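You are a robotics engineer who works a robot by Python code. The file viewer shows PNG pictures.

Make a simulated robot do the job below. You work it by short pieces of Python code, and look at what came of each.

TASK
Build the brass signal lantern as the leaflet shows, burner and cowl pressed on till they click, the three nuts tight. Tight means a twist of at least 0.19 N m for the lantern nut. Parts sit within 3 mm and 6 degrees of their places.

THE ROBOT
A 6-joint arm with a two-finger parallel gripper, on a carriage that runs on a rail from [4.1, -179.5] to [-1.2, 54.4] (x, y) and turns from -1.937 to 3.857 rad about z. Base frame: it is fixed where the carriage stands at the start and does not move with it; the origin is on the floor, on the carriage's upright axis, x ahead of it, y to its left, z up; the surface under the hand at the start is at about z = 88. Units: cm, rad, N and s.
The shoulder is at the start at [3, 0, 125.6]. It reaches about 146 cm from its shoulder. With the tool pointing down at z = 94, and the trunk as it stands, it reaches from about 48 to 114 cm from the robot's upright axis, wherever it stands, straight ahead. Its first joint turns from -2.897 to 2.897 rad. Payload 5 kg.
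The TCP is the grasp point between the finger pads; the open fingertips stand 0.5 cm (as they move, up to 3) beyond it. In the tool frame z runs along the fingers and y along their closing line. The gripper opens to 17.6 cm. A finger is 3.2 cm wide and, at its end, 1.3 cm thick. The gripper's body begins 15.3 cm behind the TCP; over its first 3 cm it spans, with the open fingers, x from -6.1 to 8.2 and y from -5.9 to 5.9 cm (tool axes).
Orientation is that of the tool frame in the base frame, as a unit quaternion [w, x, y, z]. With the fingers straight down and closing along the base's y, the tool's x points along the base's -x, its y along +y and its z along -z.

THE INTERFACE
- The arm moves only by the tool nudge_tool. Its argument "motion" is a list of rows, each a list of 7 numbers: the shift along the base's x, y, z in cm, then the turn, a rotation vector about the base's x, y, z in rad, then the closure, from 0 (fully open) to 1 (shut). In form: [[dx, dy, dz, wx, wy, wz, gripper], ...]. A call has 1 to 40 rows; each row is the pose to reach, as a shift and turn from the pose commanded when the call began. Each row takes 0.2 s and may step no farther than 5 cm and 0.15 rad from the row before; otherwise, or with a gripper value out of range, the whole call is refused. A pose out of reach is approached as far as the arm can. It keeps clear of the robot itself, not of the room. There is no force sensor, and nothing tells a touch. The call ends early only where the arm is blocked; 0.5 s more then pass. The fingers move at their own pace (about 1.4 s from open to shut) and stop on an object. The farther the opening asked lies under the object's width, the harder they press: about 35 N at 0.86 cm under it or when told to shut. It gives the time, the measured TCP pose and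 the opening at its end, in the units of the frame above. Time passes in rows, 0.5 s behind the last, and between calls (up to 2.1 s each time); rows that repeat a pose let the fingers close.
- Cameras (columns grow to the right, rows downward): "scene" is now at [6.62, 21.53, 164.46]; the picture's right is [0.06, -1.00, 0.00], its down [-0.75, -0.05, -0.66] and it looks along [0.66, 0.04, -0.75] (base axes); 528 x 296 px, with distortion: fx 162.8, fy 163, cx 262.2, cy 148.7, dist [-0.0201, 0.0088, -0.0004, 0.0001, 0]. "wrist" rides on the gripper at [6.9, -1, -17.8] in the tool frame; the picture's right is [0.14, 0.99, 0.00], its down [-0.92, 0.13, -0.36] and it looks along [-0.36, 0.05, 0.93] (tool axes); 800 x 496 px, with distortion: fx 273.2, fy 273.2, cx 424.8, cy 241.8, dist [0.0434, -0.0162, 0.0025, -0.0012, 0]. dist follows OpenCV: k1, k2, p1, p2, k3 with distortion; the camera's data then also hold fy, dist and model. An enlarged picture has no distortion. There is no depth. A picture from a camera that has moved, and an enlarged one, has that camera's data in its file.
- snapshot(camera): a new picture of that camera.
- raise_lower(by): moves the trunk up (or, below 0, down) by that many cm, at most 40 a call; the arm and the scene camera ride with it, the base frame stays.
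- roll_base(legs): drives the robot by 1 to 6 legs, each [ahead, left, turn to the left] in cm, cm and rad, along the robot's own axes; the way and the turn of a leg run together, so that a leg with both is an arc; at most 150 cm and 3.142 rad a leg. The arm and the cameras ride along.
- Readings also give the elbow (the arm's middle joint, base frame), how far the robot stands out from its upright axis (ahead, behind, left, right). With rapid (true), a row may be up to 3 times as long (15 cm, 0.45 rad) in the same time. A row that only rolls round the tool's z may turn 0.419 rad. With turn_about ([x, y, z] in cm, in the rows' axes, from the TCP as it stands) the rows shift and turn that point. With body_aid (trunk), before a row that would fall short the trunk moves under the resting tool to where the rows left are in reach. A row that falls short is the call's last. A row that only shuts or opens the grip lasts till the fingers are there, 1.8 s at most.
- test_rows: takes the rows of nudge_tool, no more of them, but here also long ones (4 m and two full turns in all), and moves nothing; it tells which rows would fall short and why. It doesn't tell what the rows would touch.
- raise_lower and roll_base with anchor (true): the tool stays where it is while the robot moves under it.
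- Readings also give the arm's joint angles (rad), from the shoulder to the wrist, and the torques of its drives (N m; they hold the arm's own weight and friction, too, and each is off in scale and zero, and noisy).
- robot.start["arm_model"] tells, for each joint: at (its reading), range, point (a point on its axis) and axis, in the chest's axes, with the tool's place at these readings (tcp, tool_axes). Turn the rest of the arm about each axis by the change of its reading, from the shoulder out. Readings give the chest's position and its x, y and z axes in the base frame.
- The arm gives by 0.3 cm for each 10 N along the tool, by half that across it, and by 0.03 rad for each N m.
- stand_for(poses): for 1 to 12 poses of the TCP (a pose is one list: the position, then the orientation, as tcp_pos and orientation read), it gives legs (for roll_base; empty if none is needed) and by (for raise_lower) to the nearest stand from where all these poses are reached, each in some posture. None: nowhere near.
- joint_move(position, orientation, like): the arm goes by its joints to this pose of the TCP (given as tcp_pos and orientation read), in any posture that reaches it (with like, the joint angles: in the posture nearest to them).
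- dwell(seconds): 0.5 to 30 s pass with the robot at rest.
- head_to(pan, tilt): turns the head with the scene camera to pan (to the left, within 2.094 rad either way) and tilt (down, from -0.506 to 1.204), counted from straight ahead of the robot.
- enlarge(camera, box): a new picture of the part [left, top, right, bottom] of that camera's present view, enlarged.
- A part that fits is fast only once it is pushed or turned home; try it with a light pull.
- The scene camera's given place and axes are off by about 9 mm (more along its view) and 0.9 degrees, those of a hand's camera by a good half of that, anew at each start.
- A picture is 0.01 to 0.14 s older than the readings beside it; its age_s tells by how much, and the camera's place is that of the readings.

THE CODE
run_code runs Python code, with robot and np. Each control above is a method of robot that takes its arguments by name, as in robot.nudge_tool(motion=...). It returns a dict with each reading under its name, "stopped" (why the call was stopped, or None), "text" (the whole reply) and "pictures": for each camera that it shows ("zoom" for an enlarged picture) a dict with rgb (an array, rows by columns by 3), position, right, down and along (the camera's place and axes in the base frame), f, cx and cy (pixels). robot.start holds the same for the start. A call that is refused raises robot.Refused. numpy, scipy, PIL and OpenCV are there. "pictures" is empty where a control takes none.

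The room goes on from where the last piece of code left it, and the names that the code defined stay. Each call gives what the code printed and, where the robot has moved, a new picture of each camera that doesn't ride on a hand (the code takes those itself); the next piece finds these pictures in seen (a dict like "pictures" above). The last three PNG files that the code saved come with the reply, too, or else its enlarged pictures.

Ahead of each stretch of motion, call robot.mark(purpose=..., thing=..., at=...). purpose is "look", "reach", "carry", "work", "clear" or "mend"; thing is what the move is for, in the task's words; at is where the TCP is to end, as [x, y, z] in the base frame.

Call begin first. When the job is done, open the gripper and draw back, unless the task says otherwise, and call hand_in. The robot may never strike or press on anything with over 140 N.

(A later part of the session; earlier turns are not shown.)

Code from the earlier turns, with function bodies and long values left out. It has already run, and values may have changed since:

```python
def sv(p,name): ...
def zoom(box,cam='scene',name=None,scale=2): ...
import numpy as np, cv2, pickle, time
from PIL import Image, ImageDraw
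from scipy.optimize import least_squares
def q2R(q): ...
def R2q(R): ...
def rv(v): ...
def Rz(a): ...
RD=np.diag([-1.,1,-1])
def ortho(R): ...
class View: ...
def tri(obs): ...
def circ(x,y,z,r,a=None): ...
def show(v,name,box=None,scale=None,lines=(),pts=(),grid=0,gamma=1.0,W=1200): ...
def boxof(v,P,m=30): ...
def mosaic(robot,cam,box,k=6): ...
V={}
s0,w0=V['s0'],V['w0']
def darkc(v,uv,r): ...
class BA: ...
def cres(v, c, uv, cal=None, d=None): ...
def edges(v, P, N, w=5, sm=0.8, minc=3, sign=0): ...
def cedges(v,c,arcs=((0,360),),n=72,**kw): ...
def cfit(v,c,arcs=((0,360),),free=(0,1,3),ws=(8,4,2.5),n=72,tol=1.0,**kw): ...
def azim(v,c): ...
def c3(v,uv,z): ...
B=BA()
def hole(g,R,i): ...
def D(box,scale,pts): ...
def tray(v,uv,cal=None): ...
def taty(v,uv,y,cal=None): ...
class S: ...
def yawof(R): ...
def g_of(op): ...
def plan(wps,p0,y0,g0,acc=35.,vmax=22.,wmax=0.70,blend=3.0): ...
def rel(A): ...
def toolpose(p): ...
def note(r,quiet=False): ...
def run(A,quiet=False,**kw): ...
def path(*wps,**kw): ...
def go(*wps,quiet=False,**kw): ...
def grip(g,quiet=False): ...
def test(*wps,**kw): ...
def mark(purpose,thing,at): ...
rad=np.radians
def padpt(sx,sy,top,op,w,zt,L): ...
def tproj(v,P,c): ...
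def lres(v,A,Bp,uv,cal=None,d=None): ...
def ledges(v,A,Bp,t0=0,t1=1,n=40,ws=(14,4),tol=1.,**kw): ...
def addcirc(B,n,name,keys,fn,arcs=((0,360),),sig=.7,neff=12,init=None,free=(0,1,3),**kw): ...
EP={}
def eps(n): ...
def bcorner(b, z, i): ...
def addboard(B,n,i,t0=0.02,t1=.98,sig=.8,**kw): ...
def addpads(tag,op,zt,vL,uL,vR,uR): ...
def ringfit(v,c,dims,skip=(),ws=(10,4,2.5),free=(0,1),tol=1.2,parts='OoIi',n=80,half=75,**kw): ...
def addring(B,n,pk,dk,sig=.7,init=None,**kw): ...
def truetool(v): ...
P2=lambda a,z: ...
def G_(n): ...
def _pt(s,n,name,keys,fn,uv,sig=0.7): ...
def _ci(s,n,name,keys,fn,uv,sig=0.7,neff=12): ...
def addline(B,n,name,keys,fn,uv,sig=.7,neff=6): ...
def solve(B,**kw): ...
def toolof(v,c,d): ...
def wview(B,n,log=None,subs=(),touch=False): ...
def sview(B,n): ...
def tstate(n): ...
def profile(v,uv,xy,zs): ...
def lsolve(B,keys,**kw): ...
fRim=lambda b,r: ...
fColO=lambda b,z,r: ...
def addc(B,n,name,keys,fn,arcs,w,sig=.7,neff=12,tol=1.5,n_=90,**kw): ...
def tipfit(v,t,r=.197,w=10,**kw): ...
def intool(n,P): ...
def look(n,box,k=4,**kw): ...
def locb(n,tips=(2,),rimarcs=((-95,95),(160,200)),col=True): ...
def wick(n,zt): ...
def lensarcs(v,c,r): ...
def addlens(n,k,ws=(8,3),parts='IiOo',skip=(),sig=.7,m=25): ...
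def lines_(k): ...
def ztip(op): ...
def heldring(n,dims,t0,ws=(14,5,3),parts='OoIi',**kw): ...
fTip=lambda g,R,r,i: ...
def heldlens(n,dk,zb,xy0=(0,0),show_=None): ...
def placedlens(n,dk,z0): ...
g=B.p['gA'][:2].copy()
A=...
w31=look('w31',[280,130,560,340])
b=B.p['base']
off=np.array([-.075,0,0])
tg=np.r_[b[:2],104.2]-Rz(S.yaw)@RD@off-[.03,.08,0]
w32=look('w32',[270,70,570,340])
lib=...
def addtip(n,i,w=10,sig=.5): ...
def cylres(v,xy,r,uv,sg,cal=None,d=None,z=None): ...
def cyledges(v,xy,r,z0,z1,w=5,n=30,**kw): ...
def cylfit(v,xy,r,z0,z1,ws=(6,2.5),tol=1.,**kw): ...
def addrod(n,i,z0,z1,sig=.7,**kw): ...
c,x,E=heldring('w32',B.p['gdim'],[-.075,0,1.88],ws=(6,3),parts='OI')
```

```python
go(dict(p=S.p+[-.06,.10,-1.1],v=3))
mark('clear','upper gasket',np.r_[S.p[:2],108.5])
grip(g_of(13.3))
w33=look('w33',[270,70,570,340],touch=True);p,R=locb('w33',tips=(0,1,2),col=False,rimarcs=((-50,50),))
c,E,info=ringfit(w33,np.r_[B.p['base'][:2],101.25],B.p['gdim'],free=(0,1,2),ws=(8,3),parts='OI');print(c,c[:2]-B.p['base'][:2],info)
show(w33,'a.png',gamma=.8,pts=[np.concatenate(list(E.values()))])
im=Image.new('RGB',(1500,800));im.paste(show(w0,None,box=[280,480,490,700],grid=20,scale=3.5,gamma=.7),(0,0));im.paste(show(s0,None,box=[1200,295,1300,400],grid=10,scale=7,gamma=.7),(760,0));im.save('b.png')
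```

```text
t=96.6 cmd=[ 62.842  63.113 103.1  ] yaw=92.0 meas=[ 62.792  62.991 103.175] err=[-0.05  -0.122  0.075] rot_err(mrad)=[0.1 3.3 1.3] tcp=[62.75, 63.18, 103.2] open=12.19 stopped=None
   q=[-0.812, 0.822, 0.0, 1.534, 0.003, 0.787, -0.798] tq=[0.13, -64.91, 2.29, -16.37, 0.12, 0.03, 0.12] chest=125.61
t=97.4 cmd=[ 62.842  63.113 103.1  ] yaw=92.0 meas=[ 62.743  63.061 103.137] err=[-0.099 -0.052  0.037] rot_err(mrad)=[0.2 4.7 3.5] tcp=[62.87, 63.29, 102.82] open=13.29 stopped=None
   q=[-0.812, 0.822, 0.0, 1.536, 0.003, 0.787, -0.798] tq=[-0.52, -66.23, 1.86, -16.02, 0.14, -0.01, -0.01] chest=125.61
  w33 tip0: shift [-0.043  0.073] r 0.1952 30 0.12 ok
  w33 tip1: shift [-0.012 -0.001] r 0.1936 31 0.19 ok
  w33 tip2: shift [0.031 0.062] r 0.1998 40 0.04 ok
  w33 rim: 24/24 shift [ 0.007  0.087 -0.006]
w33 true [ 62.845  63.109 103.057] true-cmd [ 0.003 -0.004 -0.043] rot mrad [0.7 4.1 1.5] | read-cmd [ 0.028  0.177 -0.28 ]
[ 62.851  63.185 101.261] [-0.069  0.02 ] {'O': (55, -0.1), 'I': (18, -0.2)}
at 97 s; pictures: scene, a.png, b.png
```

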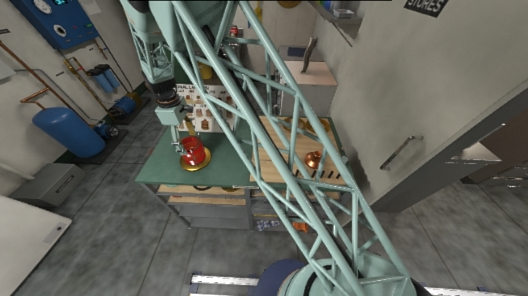

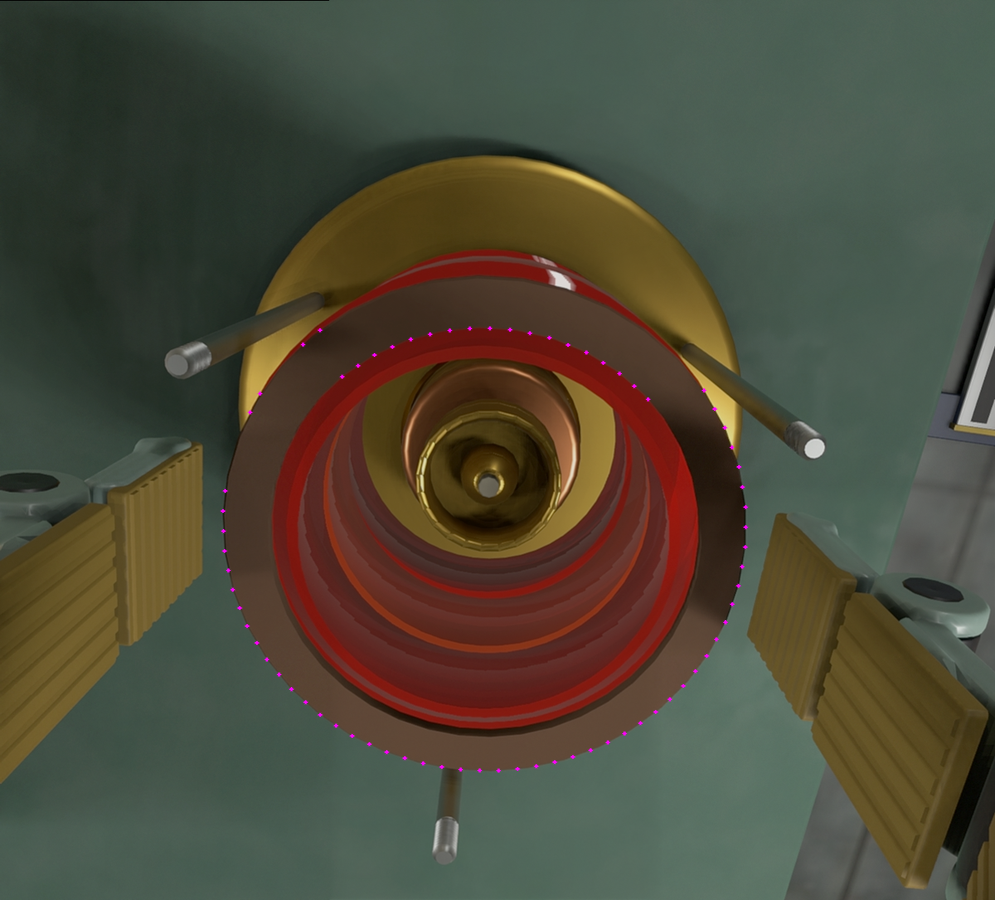

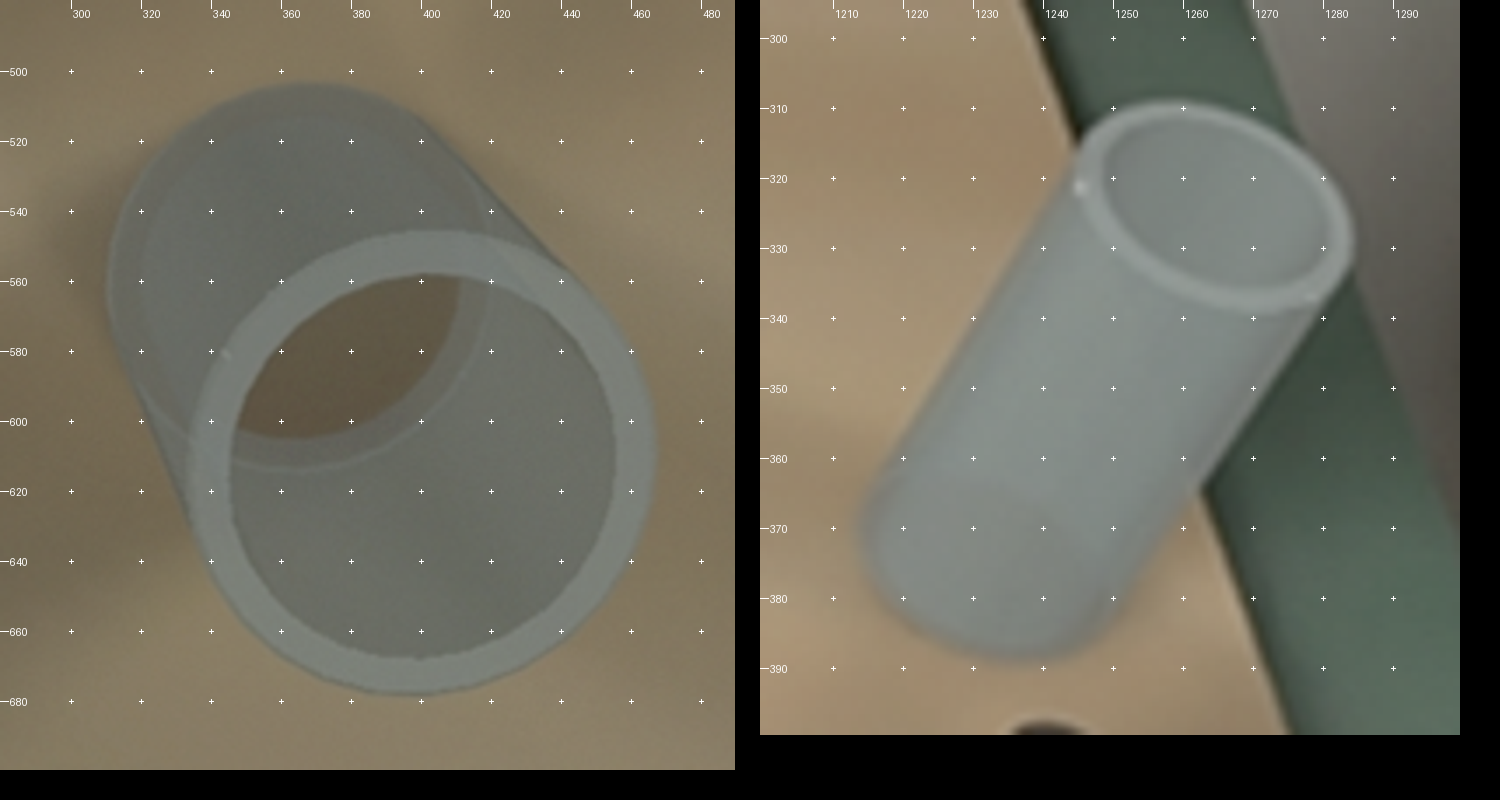

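```python
P,e=tri([(w0,D([280,480],3.5,(422,464))),(s0,D([1200,295],7,(1214-760,207)))]);print(P,e)
B.par('chim',P);B.par('chimd',[1.8,1.5])
fC=lambda p,d:[p[0],p[1],p[2],d[0]];fCi=lambda p,d:[p[0],p[1],p[2],d[1]];fCb=lambda p,d,z:[p[0],p[1],z[0],d[0]]
a=azim(w0,P)
addcirc(B,'w0','chimO',['chim','chimd'],fC,arcs=[(a+85,a+275)],ws=(4,2),minc=1.5);addcirc(B,'w0','chimI',['chim','chimd'],fCi,ws=(3,2),minc=1.5)
addcirc(B,'w0','chimB',['chim','chimd','zboard'],fCb,arcs=[(a-70,a+70)],ws=(4,2),minc=1.5,sig=1)
a=azim(s0,P);addcirc(B,'s0','chimO',['chim','chimd'],fC,arcs=[(a+95,a+265)],ws=(2,1.5),minc=1.5,sig=.5);addcirc(B,'s0','chimB',['chim','chimd','zboard'],fCb,arcs=[(a-70,a+70)],ws=(2,1.5),minc=1.5,sig=.7)
va=V['w31a'];B.par('spd',[.75,.36])
show(va,'b.png',lines=[circ(*B.p['sp%d'%i],B.p['zsp'][0],r) for i in range(3) for r in(.75,.36)]+[circ(*B.p['sp%d'%i],B.p['zboard'][0],.75) for i in range(3)],gamma=.55,grid=100)
solve(B);B.pr('chim','zb','zsp','sp');B.rep(2.5,'w0');B.rep(2.5,'s0')
```

```text
[ 62.222 -20.781  96.636] [0.011, 0.011]
w0 chimO fit [ 62.26  -20.787  96.636   1.69 ] d [ 0.037 -0.005  0.    -0.11 ] 30 0.38
w0 chimI fit [ 62.256 -20.772  96.636   1.399] d [ 0.034  0.009  0.    -0.101] 30 0.14
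w0 chimB fit [ 62.143 -20.     88.618   2.464] d [-0.079  0.781  0.     0.664] 7 0.35
s0 chimO fit [ 62.27  -20.801  96.636   1.676] d [ 0.047 -0.019  0.    -0.124] 34 0.05
s0 chimB fit [ 62.211 -20.773  88.618   1.626] d [-0.012  0.008  0.    -0.174] 26 0.33
cost 436.8 its 4
zsp [94.369] +- [0.132]
sp0 [54.457  4.652] +- [0.034 0.032]
sp1 [54.563  0.154] +- [0.036 0.034]
sp2 [54.668 -4.349] +- [0.037 0.034]
sp3 [54.777 -8.845] +- [0.038 0.035]
sp4 [ 54.879 -13.348] +- [0.04  0.036]
sp5 [ 54.982 -17.848] +- [0.042 0.038]
zboard [88.629] +- [0.133]
zspig [92.822] +- [0.137]
chim [ 62.251 -20.784  96.658] +- [0.043 0.036 0.134]
chimd [1.684 1.398] +- [0.007 0.009]
spd [0.75 0.36] +- 
   w0|chimB 7 3.22 
   s0|orgi 28 2.62
at 97 s; pictures: b.png
```

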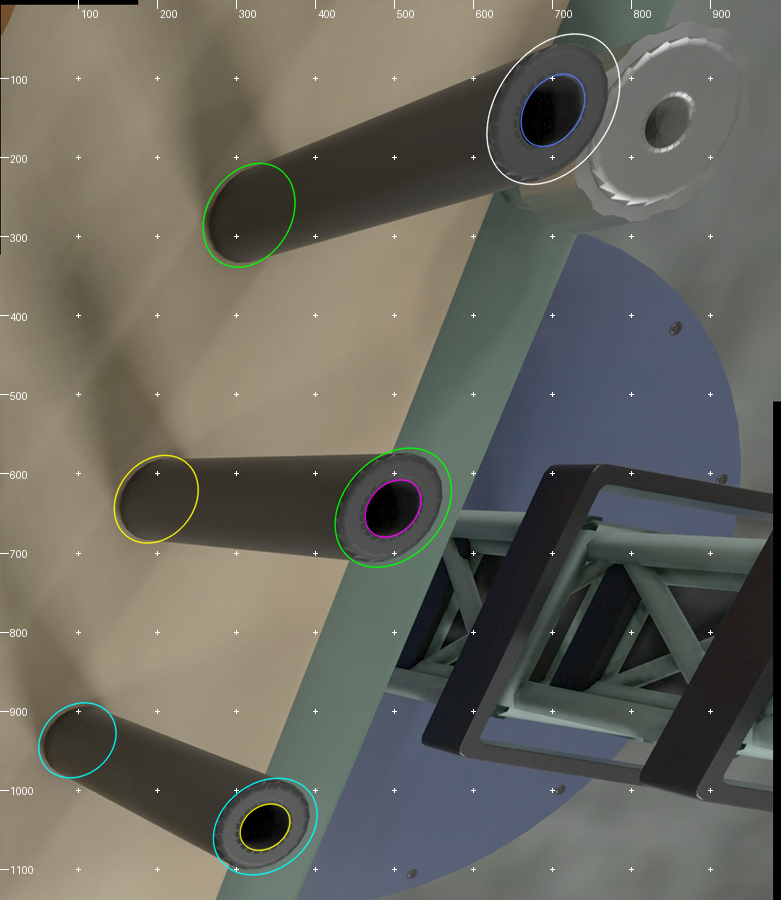

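```python
B.drop('w0|chimB');solve(B);g=B.p['chim'][:2].copy();print(B.p['chim'])
mark('reach','chimney',np.r_[g,97.7])
A=path(dict(p=np.r_[S.p[:2],108.5],b=2.5),dict(p=[63,54,108.5],b=3),dict(p=[62.5,-5,108],g=g_of(6.2),b=8),dict(p=np.r_[g,106],b=3),dict(p=np.r_[g,97.7],v=7))
print(len(A));run(A)
w34=look('w34',[350,160,500,300],k=5);c=B.p['chim'];show(w34,'a.png',lines=[circ(*c,1.69),circ(*c,1.4),circ(c[0],c[1],88.63,1.69)],gamma=.7);sv(S.w,'w.png')
```

```text
cost 429.8 its 2
[ 62.255 -20.782  96.656]
29
t=103.7 cmd=[ 62.255 -20.782  97.7  ] yaw=92.0 meas=[ 62.149 -20.818  97.817] err=[-0.106 -0.036  0.117] rot_err(mrad)=[-1.9 -0.   4.5] tcp=[62.14, -20.69, 97.72] open=6.21 stopped=None
   q=[0.335, 0.66, 0.0, 2.155, -0.007, 0.325, -1.939] tq=[-0.08, -51.46, 2.03, -9.19, 0.25, 0.06, -0.12] chest=125.61
at 104 s; pictures: scene, a.png, w.png
```

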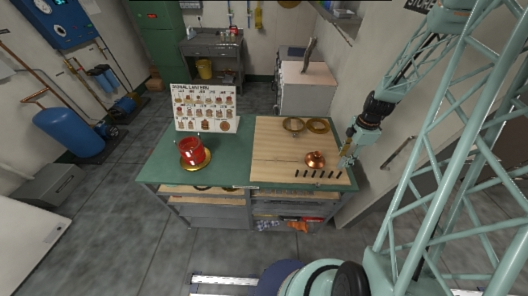

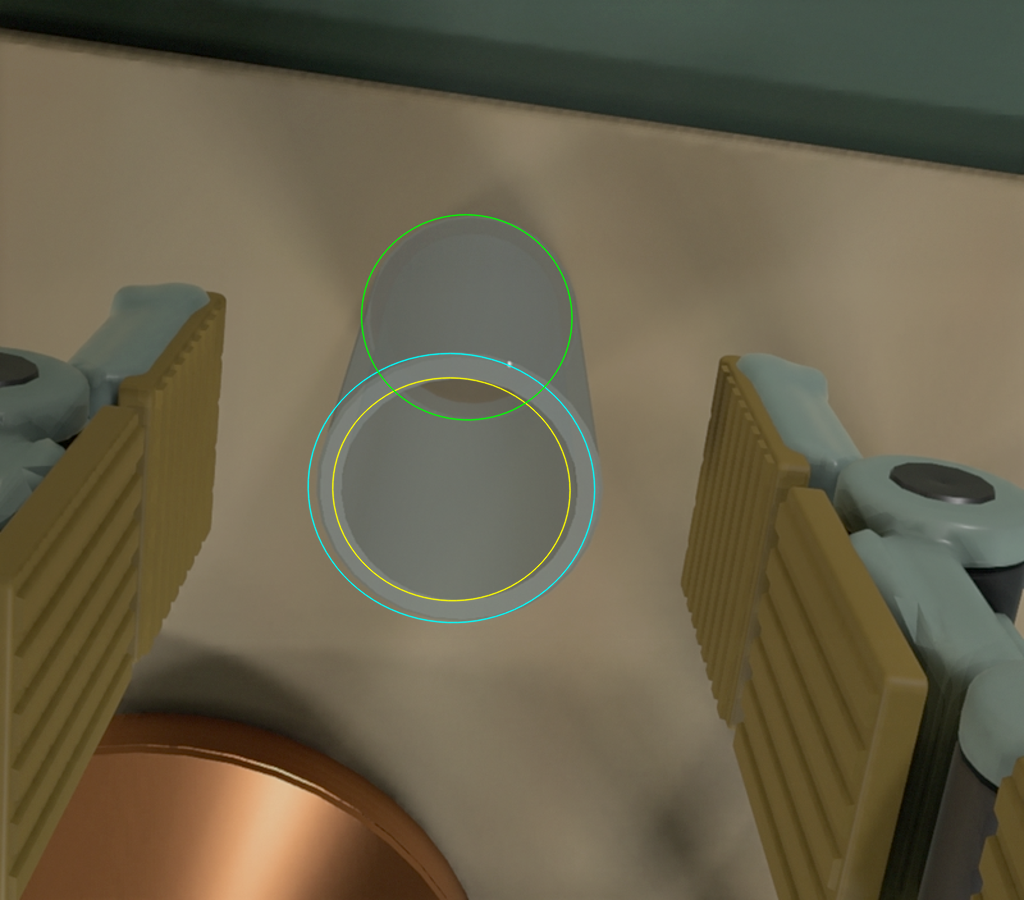

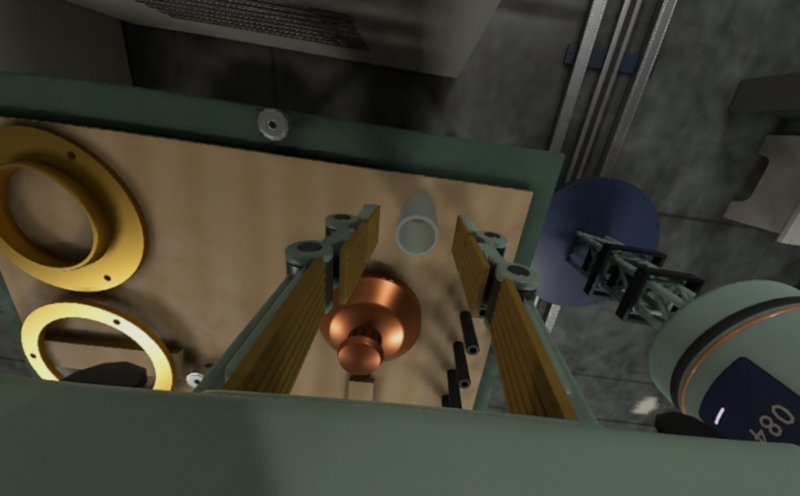

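```python
V['w34a']=mosaic(robot,'wrist',[0,95,320,390],k=3);V['w34a'].grp='w34'
V['w34b']=mosaic(robot,'wrist',[315,260,500,400],k=4);V['w34b'].grp='w34'
grip(g_of(2.75))
w35=look('w35',[350,180,483,262],k=6);p,R=truetool(w35)
def heldchim(n,zt,xy0=(0,0),bottom=True):
    v=V[n];p,R=truetool(v);P=p+R@[xy0[0],xy0[1],zt]
    c,e,rms=cfit(v,np.r_[P,1.398],ws=(12,4,2),minc=1.2,free=(0,1));c2,e2,rms2=cfit(v,c,ws=(2,),minc=1.2,free=(0,1,2))
    print(n,'top',c,intool(n,c),round(rms,2),'| free z',intool(n,c2),round(rms2,2));a=azim(v,c)
    if not bottom: return c,None,e
    cb,e3,rms=cfit(v,[c[0],c[1],c[2]-8.03,1.684],arcs=[(a-65,a+65)],ws=(8,3,2),minc=1.2,free=(0,1));print('   bottom',cb,intool(n,cb),len(e3),round(rms,2))
    return c,cb,np.r_[e,e3]
zt=p[2]-96.656;c,cb,e=heldchim('w35',zt);show(w35,'b.png',pts=[e],gamma=.7)
off=intool('w35',c)*[1,1,0];b=B.p['base']
tg=np.r_[b[:2]+[-.02,-.03],105.6]-Rz(S.yaw)@RD@off
mark('carry','chimney',np.r_[tg[:2],103.5])
go(dict(p=S.p+[0,0,9],v=14,b=4),dict(p=[62.5,20,115],b=10),dict(p=np.r_[tg[:2],115],b=2.5),dict(p=tg,v=8))
w36=look('w36',[270,80,570,330]);p,R=locb('w36',tips=(0,2),col=False,rimarcs=((-50,50),));addrod('w36',0,96,101.3,ws=(4,2));addrod('w36',2,96,101.3,ws=(4,2));lsolve(B,['d:w36']);tstate('w36')
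V['w36c']=mosaic(robot,'wrist',[350,180,483,262],k=6);V['w36c'].grp='w36';lsolve(B,['d:w36'])
c,cb,e=heldchim('w36c',zt,off);print('top-base',c[:2]-B.p['base'][:2],'bottom-base',cb[:2]-B.p['base'][:2])
show(w36,'a.png',pts=eps('w36'),gamma=.7);show(V['w36c'],'c.png',pts=[e],gamma=.7)
```

```text
t=104.4 cmd=[ 62.255 -20.782  97.7  ] yaw=92.0 meas=[ 62.155 -20.819  97.807] err=[-0.1   -0.038  0.107] rot_err(mrad)=[-2.   0.3  4.5] tcp=[62.15, -20.69, 97.71] open=3.35 stopped=None
   q=[0.335, 0.66, 0.0, 2.157, -0.007, 0.325, -1.939] tq=[-0.31, -51.04, 2.28, -9.74, 0.32, -0.18, -0.06] chest=125.61
w35 top [ 62.183 -20.786  96.656   1.398] [ 0.035 -0.007  1.085] 0.54 | free z [ 0.001 -0.006  1.176] 0.24
   bottom [ 62.181 -20.781  88.626   1.684] [ 0.013 -0.006  9.115] 24 0.25
t=111.1 cmd=[ 62.886  63.17  105.6  ] yaw=92.0 meas=[ 62.804  63.206 105.57 ] err=[-0.082  0.036 -0.03 ] rot_err(mrad)=[-3.9 -2.7  5. ] tcp=[62.88, 63.28, 105.55] open=3.35 stopped=None
   q=[-0.815, 0.799, 0.0, 1.522, -0.003, 0.82, -0.792] tq=[-0.24, -64.71, 2.01, -16.71, 0.13, 0.01, 0.06] chest=125.61
  w36 tip0: shift [ 0.004 -0.011] r 0.1998 27 0.2 ok
  w36 tip2: shift [-0.058 -0.006] r 0.2007 40 0.04 ok
  w36 rim: 25/25 shift [ 0.003 -0.006  0.026]
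w36 true [ 62.884  63.27  105.471] true-cmd [-0.002  0.1   -0.129] rot mrad [-2.3 -0.8  3.8] | read-cmd [-0.006  0.11  -0.05 ]
  w36 rod0: shift [ 0.002 -0.003] r 0.3 29 28 0.2 ok
  w36 rod2: shift [-0.002 -0.005] r 0.291 30 30 0.11 ok
w36 true [ 62.884  63.271 105.471] true-cmd [-0.002  0.1   -0.129] rot mrad [-2.1 -0.9  3.7] | read-cmd [-0.006  0.11  -0.05 ]
w36c top [ 62.893  63.24  104.386   1.398] [ 0.029 -0.007  1.085] 0.58 | free z [-0.006 -0.006  1.186] 0.25
   bottom [62.899 63.238 96.356  1.684] [ 0.014 -0.006  9.115] 26 0.3
top-base [-0.021  0.074] bottom-base [-0.015  0.072]
at 111 s; pictures: scene, b.png, a.png, c.png
```

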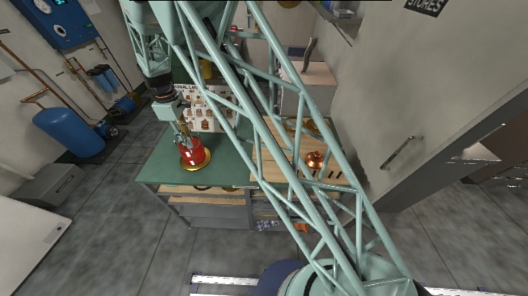

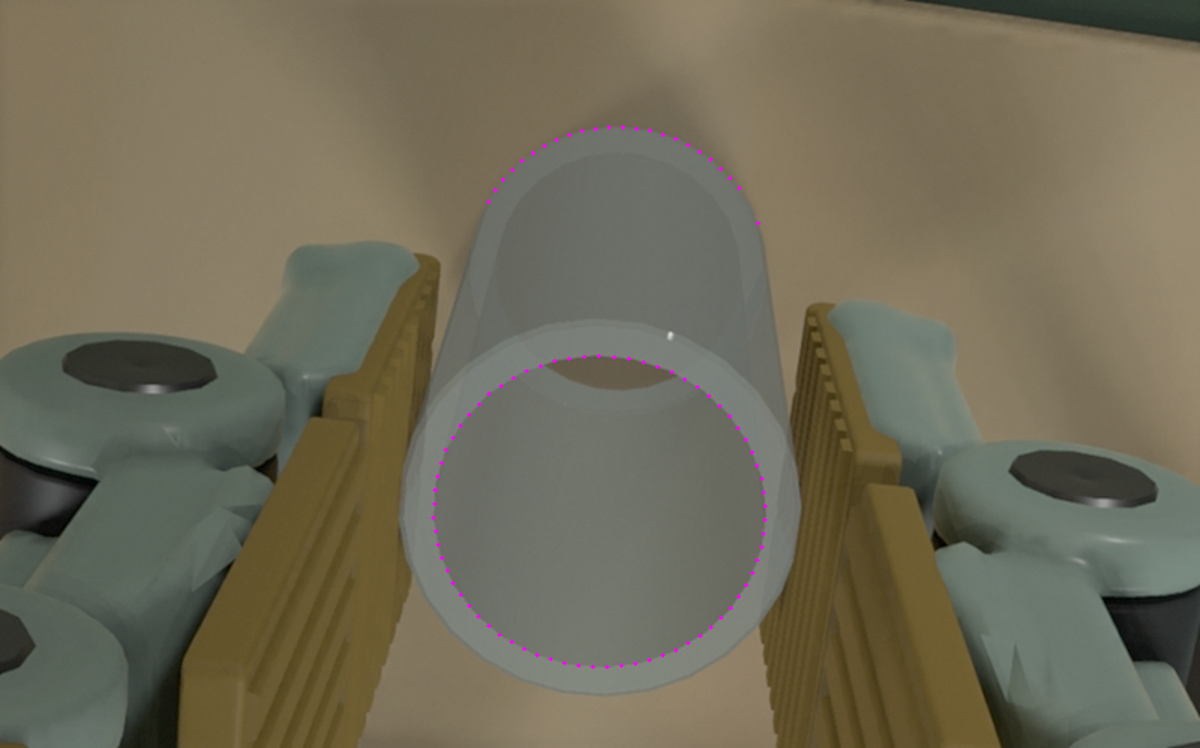

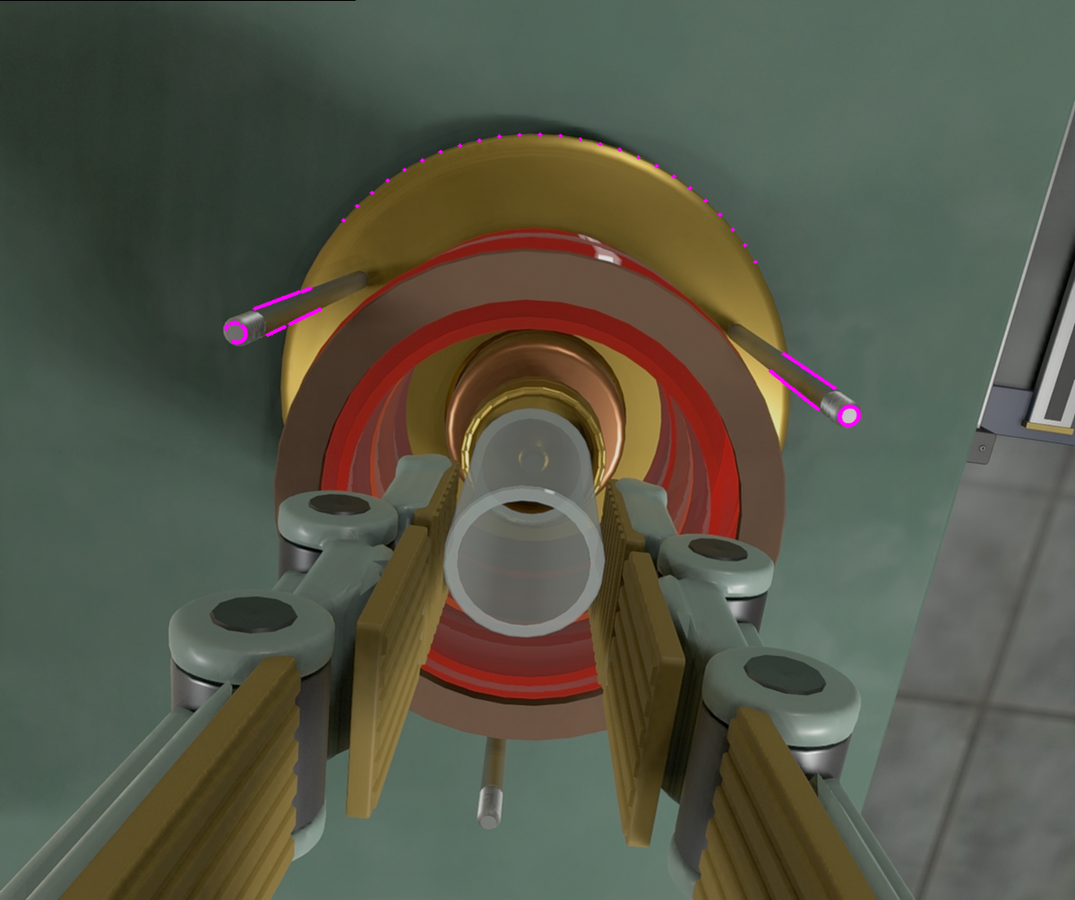

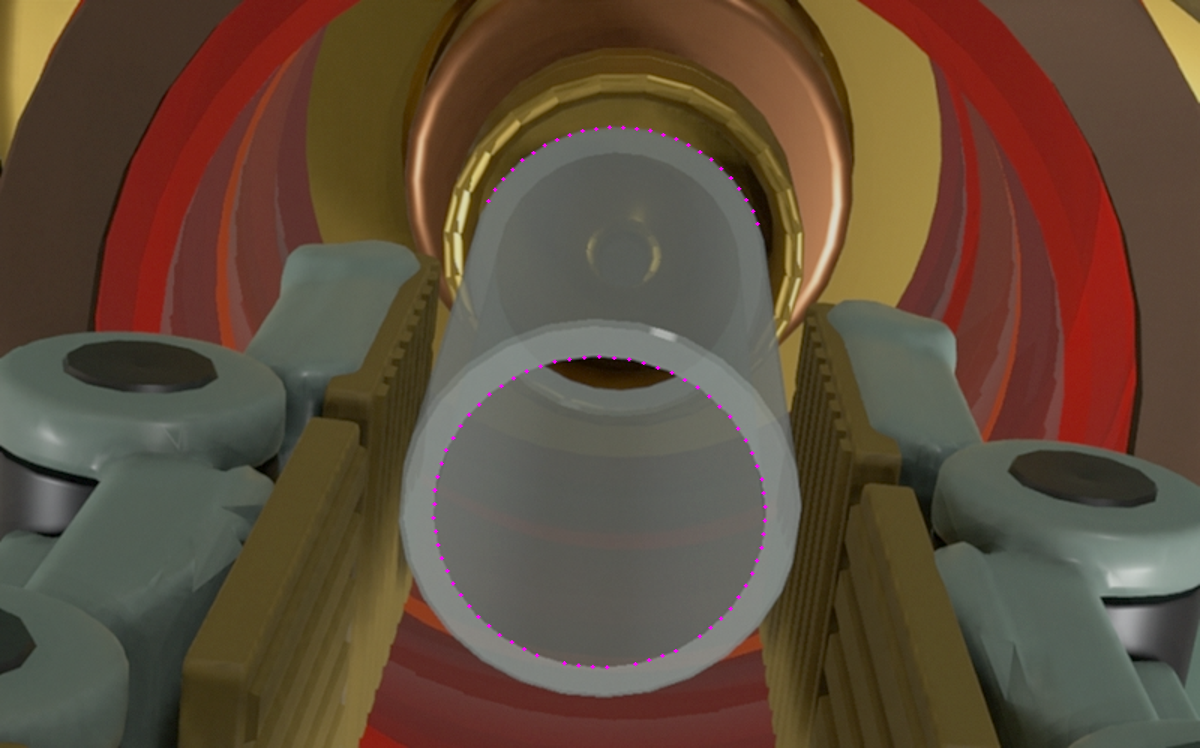

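```python
go(dict(p=S.p+[0,-.1,-.4],v=2.5,b=.1),dict(p=S.p+[0,-.1,-1.85],v=2.5))
w37=look('w37',[270,80,570,330],touch=True);p,R=locb('w37',tips=(0,2),col=False,rimarcs=((-50,50),));addrod('w37',0,96,101.3,ws=(4,2));addrod('w37',2,96,101.3,ws=(4,2));lsolve(B,['d:w37']);tstate('w37')
V['w37c']=mosaic(robot,'wrist',[350,180,483,262],k=6);V['w37c'].grp='w37';lsolve(B,['d:w37'])
c,cb,e=heldchim('w37c',zt,off,bottom=False);print('top-base',c[:2]-B.p['base'][:2])
show(V['w37c'],'c.png',pts=[e],gamma=.7)
```

```text
t=112.3 cmd=[ 62.886  63.07  103.75 ] yaw=92.0 meas=[ 62.831  62.911 103.839] err=[-0.055 -0.16   0.089] rot_err(mrad)=[-3.1  0.5  4.5] tcp=[62.88, 63.01, 103.86] open=3.35 stopped=None
   q=[-0.813, 0.815, 0.0, 1.532, -0.003, 0.796, -0.794] tq=[0.16, -64.49, 1.4, -15.42, 0.08, -0.1, -0.01] chest=125.62
  w37 tip0: shift [-0.019 -0.11 ] r 0.1967 27 0.13 ok
  w37 tip2: shift [-0.032 -0.101] r 0.201 40 0.04 ok
  w37 rim: 25/25 shift [-0.015 -0.092  0.018]
w37 true [ 62.89   63.083 103.833] true-cmd [0.004 0.013 0.083] rot mrad [-2.3  0.4  3.6] | read-cmd [-0.006 -0.06   0.11 ]
  w37 rod0: shift [ 0.003 -0.005] r 0.302 29 29 0.19 ok
  w37 rod2: shift [-0.003 -0.007] r 0.291 30 30 0.12 ok
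w37 true [ 62.89   63.084 103.833] true-cmd [0.004 0.014 0.083] rot mrad [-2.   0.3  3.6] | read-cmd [-0.006 -0.06   0.11 ]
w37c top [ 62.9    63.055 102.748   1.398] [ 0.027 -0.01   1.085] 0.56 | free z [-0.006 -0.008  1.181] 0.24
top-base [-0.015 -0.111]
at 112 s; pictures: scene, c.png
```

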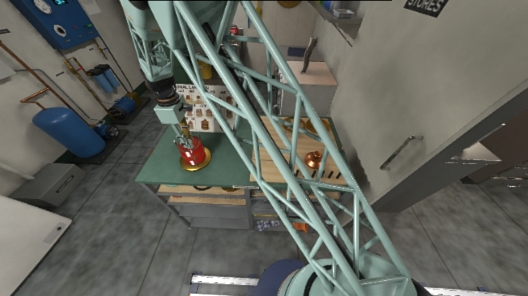

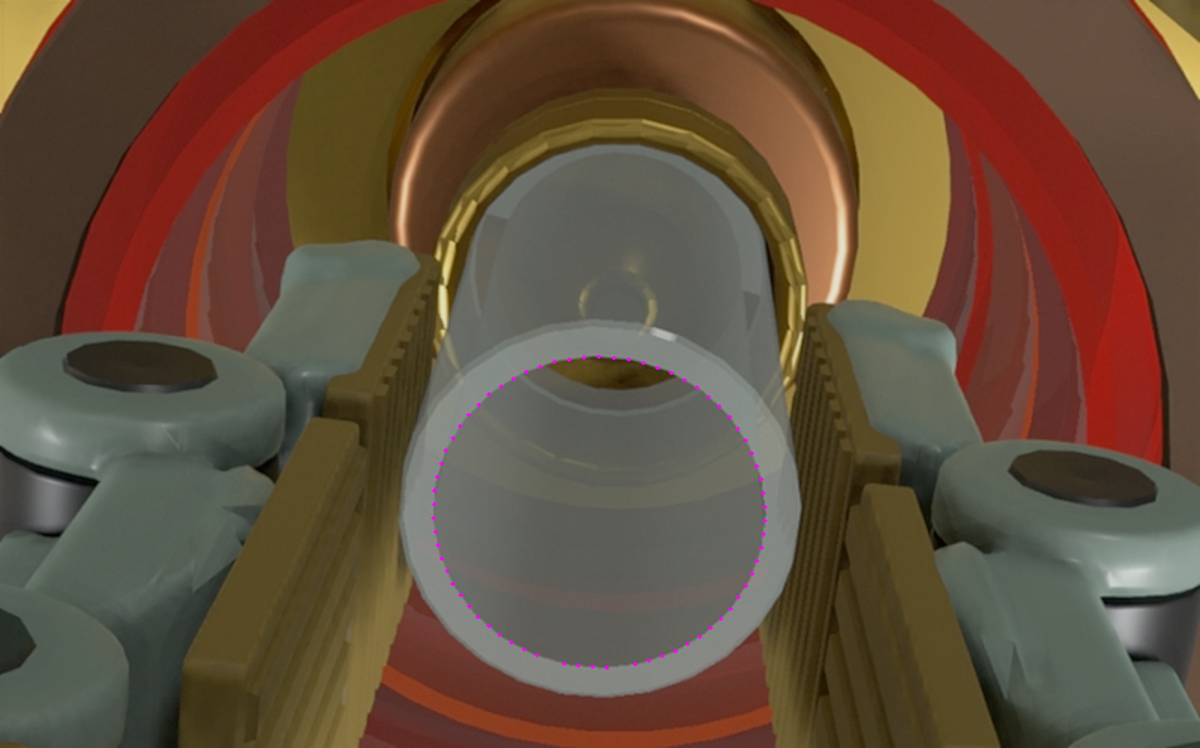

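```python
mark('clear','chimney',np.r_[S.p[:2],109])
grip(g_of(4.3))
w38=look('w38',[270,80,570,330],touch=True);p,R=locb('w38',tips=(0,2),col=False,rimarcs=((-50,50),));addrod('w38',0,96,101.3,ws=(4,2));addrod('w38',2,96,101.3,ws=(4,2));lsolve(B,['d:w38']);tstate('w38')
V['w38c']=mosaic(robot,'wrist',[350,180,483,262],k=6);V['w38c'].grp='w38';lsolve(B,['d:w38'])
c,cb,e=heldchim('w38c',zt,off,bottom=False);print('top-base',c[:2]-B.p['base'][:2])
show(V['w38c'],'c.png',pts=[e],gamma=.7)
```

```text
t=113.0 cmd=[ 62.886  63.07  103.75 ] yaw=92.0 meas=[ 62.813  62.972 103.706] err=[-0.073 -0.098 -0.044] rot_err(mrad)=[-2.  -0.4  3.7] tcp=[62.81, 63.06, 103.77] open=4.23 stopped=None
   q=[-0.813, 0.815, 0.0, 1.534, -0.003, 0.794, -0.794] tq=[-0.12, -65.87, 2.11, -15.43, 0.14, -0.04, -0.03] chest=125.61
  w38 tip0: shift [-0.069 -0.048] r 0.1965 27 0.12 ok
  w38 tip2: shift [-0.086 -0.035] r 0.2009 40 0.03 ok
  w38 rim: 24/24 shift [-0.068 -0.029  0.02 ]
w38 true [ 62.885  63.071 103.719] true-cmd [-0.     0.    -0.031] rot mrad [-1.7 -0.1  3.7] | read-cmd [-0.076 -0.01   0.02 ]
  w38 rod0: shift [ 0.003 -0.005] r 0.302 29 29 0.2 ok
  w38 rod2: shift [-0.003 -0.006] r 0.291 30 30 0.13 ok
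w38 true [ 62.885  63.072 103.719] true-cmd [-0.     0.001 -0.031] rot mrad [-1.4 -0.2  3.6] | read-cmd [-0.076 -0.01   0.02 ]
w38c top [ 62.894  63.086 102.634   1.398] [-0.015 -0.009  1.085] 0.26 | free z [-0.007 -0.009  1.063] 0.22
top-base [-0.021 -0.08 ]
at 113 s; pictures: scene, c.png
```

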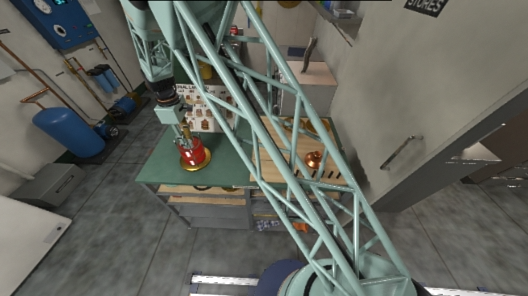

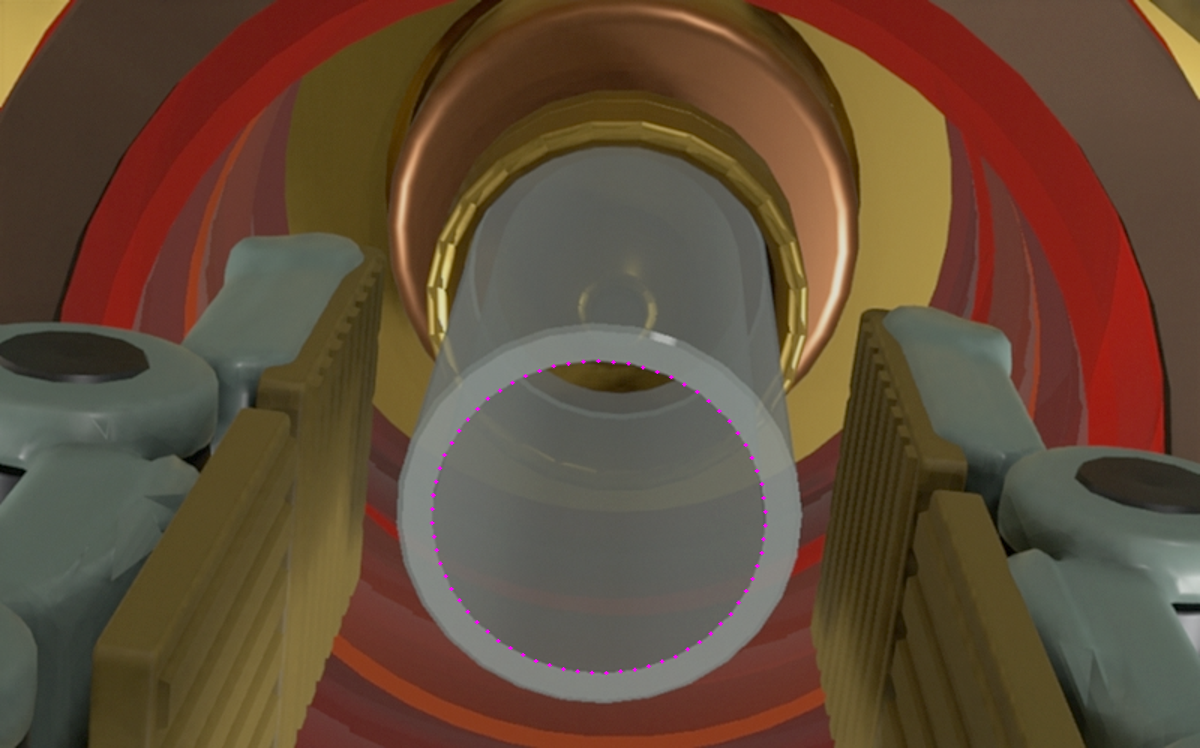

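```python
B.par('gT',[62.851,63.185,101.26]);addring(B,'w33','gT','gdim',ws=(4,3),sig=1,parts='OI');addring(B,'w38','gT','gdim',ws=(4,3),sig=1,parts='OI',skip=[(-15,60),(120,195)])
va=V['w31a']
for i in range(3):
    k='sp%d'%i;addcirc(B,'w31a',k+'h',[k,'zsp','spd'],lambda a,z,d:[a[0],a[1],z[0],d[1]],ws=(4,2),minc=1.,sig=1,neff=6,n=40,sign=1)
solve(B);B.pr('sp','zsp','gT');B.rep(2.5,'w3')
def xhat(yaw): return -np.array([np.cos(yaw),np.sin(yaw),0])
OFFX=1.0
def spgrasp(i,yaw): return np.r_[B.p['sp%d'%i],B.p['zsp'][0]+.55]-OFFX*xhat(yaw)
tg=spgrasp(0,rad(91.7))
mark('reach','lower spacer',tg)
A=path(dict(p=np.r_[S.p[:2],109],b=2.5),dict(p=[62,54,109],b=3),dict(p=[55.5,14,106],yaw=rad(91.7),b=6),dict(p=np.r_[tg[:2],103],b=3),dict(p=tg,v=7))
print(len(A));run(A)
w39=look('w39',[350,150,483,262],k=6);c=np.r_[B.p['sp0'],B.p['zsp']];show(w39,'a.png',lines=[circ(*c,.7),circ(*c,.36),circ(c[0],c[1],88.63,.7)],gamma=.6)
```

```text
w33 gT [ 62.845  63.188 101.26 ] [-0.006  0.003  0.   ] {'O': (55, -0.1), 'I': (18, -0.2)}
w38 gT [ 62.844  63.191 101.26 ] [-0.007  0.006  0.   ] {'O': (25, -0.1), 'I': (18, -0.2)}
Traceback (most recent call last):
  File "code74", line 4, in <module>
    k='sp%d'%i;addcirc(B,'w31a',k+'h',[k,'zsp','spd'],lambda a,z,d:[a[0],a[1],z[0],d[1]],ws=(4,2),minc=1.,sig=1,neff=6,n=40,sign=1)
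               ~~~~~~~^^^^^^^^^^^^^^^^^^^^^^^^^^^^^^^^^^^^^^^^^^^^^^^^^^^^^^^^^^^^^^^^^^^^^^^^^^^^^^^^^^^^^^^^^^^^^^^^^^^^^^^^^^^^^
TypeError: addcirc() got multiple values for argument 'n'
at 113 s; pictures: none, as the robot has not moved
```

```python
for i in range(3):
    k='sp%d'%i;addcirc(B,'w31a',k+'h',[k,'zsp','spd'],lambda a,z,d:[a[0],a[1],z[0],d[1]],ws=(4,2),minc=1.,sig=1,neff=6,sign=1)
solve(B);B.pr('sp','zsp','gT');B.rep(2.5,'w3')
def xhat(yaw): return -np.array([np.cos(yaw),np.sin(yaw),0])
OFFX=1.0
def spgrasp(i,yaw): return np.r_[B.p['sp%d'%i],B.p['zsp'][0]+.55]-OFFX*xhat(yaw)
tg=spgrasp(0,rad(91.7))
mark('reach','lower spacer',tg)
A=path(dict(p=np.r_[S.p[:2],109],b=2.5),dict(p=[62,54,109],b=3),dict(p=[55.5,14,106],yaw=rad(91.7),b=6),dict(p=np.r_[tg[:2],103],b=3),dict(p=tg,v=7))
print(len(A));run(A)
w39=look('w39',[350,165,483,248],k=6);c=np.r_[B.p['sp0'],B.p['zsp']];show(w39,'a.png',lines=[circ(*c,.7),circ(*c,.36),circ(c[0],c[1],88.63,.7)],gamma=.6)
```

```text
w31a sp0h fit [54.469  4.647 94.37   0.356] d [ 0.014 -0.006  0.    -0.004] 49 0.28
w31a sp1h fit [54.576  0.157 94.37   0.355] d [ 0.015  0.002  0.    -0.005] 55 0.18
w31a sp2h fit [54.684 -4.331 94.37   0.355] d [ 0.018  0.016  0.    -0.005] 51 0.2
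cost 469.4 its 3
zsp [94.373] +- [0.131]
sp0 [54.453  4.648] +- [0.032 0.029]
sp1 [54.559  0.152] +- [0.033 0.03 ]
sp2 [54.666 -4.345] +- [0.035 0.033]
sp3 [54.773 -8.847] +- [0.037 0.035]
sp4 [ 54.875 -13.35 ] +- [0.039 0.036]
sp5 [ 54.978 -17.851] +- [0.041 0.038]
zspig [92.828] +- [0.137]
spd [0.75  0.356] +- [1000.       0.003]
gT [ 62.839  63.178 101.274] +- [0.022 0.023 0.133]
23
t=118.1 cmd=[54.424  5.648 94.923] yaw=91.7 meas=[54.339  5.68  94.834] err=[-0.085  0.033 -0.089] rot_err(mrad)=[-1.   1.1 -0.5] tcp=[54.34, 5.7, 94.86] open=4.23 stopped=None
   q=[-0.112, 0.649, 0.0, 2.4, -0.019, 0.094, -1.47] tq=[-0.45, -44.62, 2.12, -4.86, 0.08, -0.03, 0.0] chest=125.62
at 118 s; pictures: scene, a.png
```

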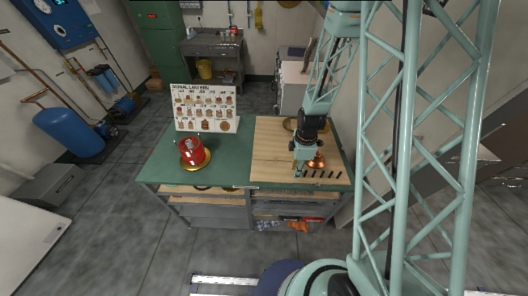

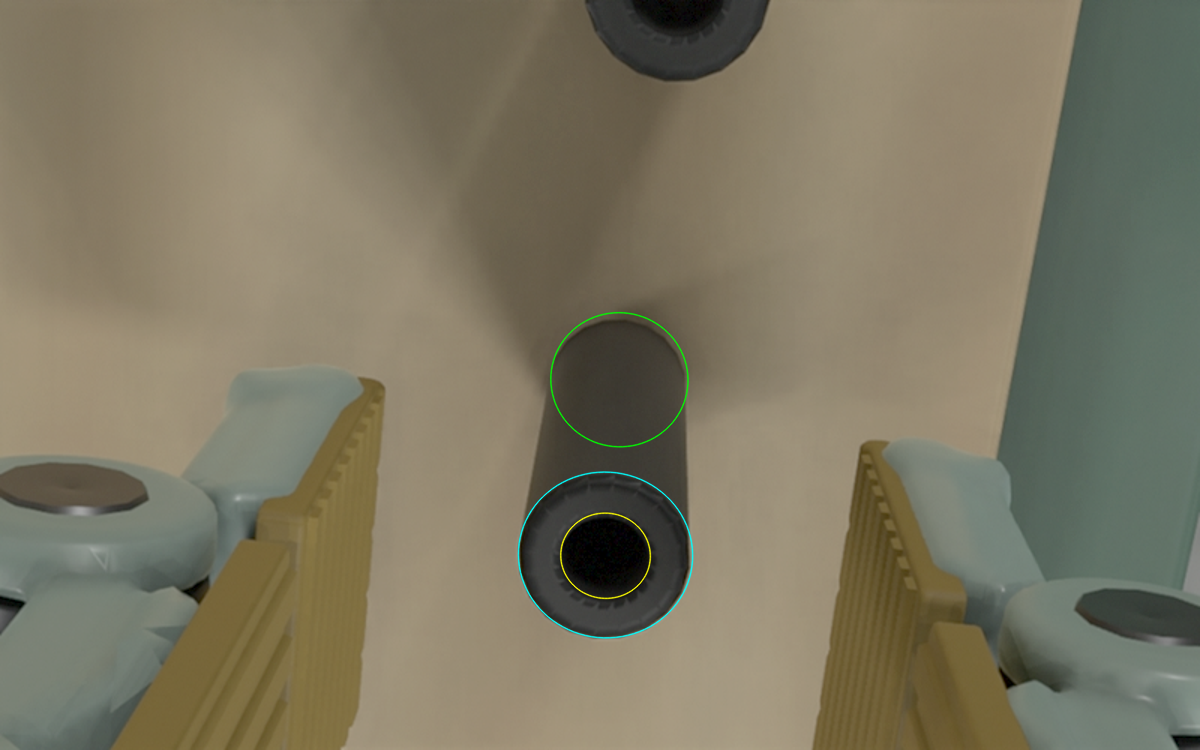

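```python
def heldsp(n,t0,w=12,H=5.74,rb=.69,verbose=True):
    """top hole centre and bottom centre of a spacer near tool point t0; world points"""
    v=V[n];p,R=truetool(v);P=p+R@np.array(t0,float)
    u=darkc(v,v.proj(P),42);P=v.atz(u,P[2])
    c,e,rms=cfit(v,np.r_[P,.356],ws=(5,2.5),minc=.8,free=(0,1),sign=1,tol=1.5);c2,e2,rms2=cfit(v,c,ws=(2.5,),minc=.8,free=(0,1,2),sign=1,tol=1.5);a=azim(v,c)
    co,eo,rmso=cfit(v,[c[0],c[1],c[2]-.06,.69],arcs=[(a+125,a+235)],ws=(4,2.5),minc=.8,free=(0,1),tol=1.5)
    cb,e3,rms3=cfit(v,[c[0],c[1],c[2]-H,rb],arcs=[(a-70,a+70)],ws=(w,4,2.5),minc=.8,free=(0,1),tol=1.5)
    if verbose: print(n,'top',intool(n,c),len(e),round(rms,2),'freez',round(intool(n,c2)[2],3),'outer',intool(n,co)[:2],len(eo),'| bottom',intool(n,cb),len(e3),round(rms3,2),'| bottom-top (world)',cb[:2]-c[:2])
    return c[:3],cb[:3],np.r_[e,eo,e3]
p,R=truetool(w39);zt=p[2]-B.p['zsp'][0]
c,cb,e=heldsp('w39',[1,0,zt]);show(w39,'a.png',box=[300,150,520,460],pts=[e],gamma=.6)
grip(g_of(.7))
w40=look('w40',[350,165,483,248],k=6);c,cb,e=heldsp('w40',[1,0,zt]);show(w40,'b.png',box=[250,150,570,460],pts=[e],gamma=.6)
```

```text
w39 top [ 1.006 -0.067  0.489] 66 0.36 freez 0.389 outer [ 1.003 -0.067] 22 | bottom [ 0.973 -0.072  6.229] 28 0.21 | bottom-top (world) [0.005 0.027]
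t=119.2 cmd=[54.424  5.648 94.923] yaw=91.7 meas=[54.346  5.691 94.814] err=[-0.077  0.043 -0.109] rot_err(mrad)=[-1.   0.7 -0.5] tcp=[54.35, 5.7, 94.83] open=1.4 stopped=None
   q=[-0.112, 0.649, 0.0, 2.4, -0.021, 0.093, -1.468] tq=[-0.38, -45.76, 2.27, -4.45, 0.19, 0.09, 0.01] chest=125.61
w40 top [1.031 0.051 0.489] 34 0.74 freez 0.064 outer [ 0.996 -0.003] 21 | bottom [ 0.97  -0.02   6.229] 28 0.22 | bottom-top (world) [0.071 0.058]
at 119 s; pictures: scene, a.png, b.png
```

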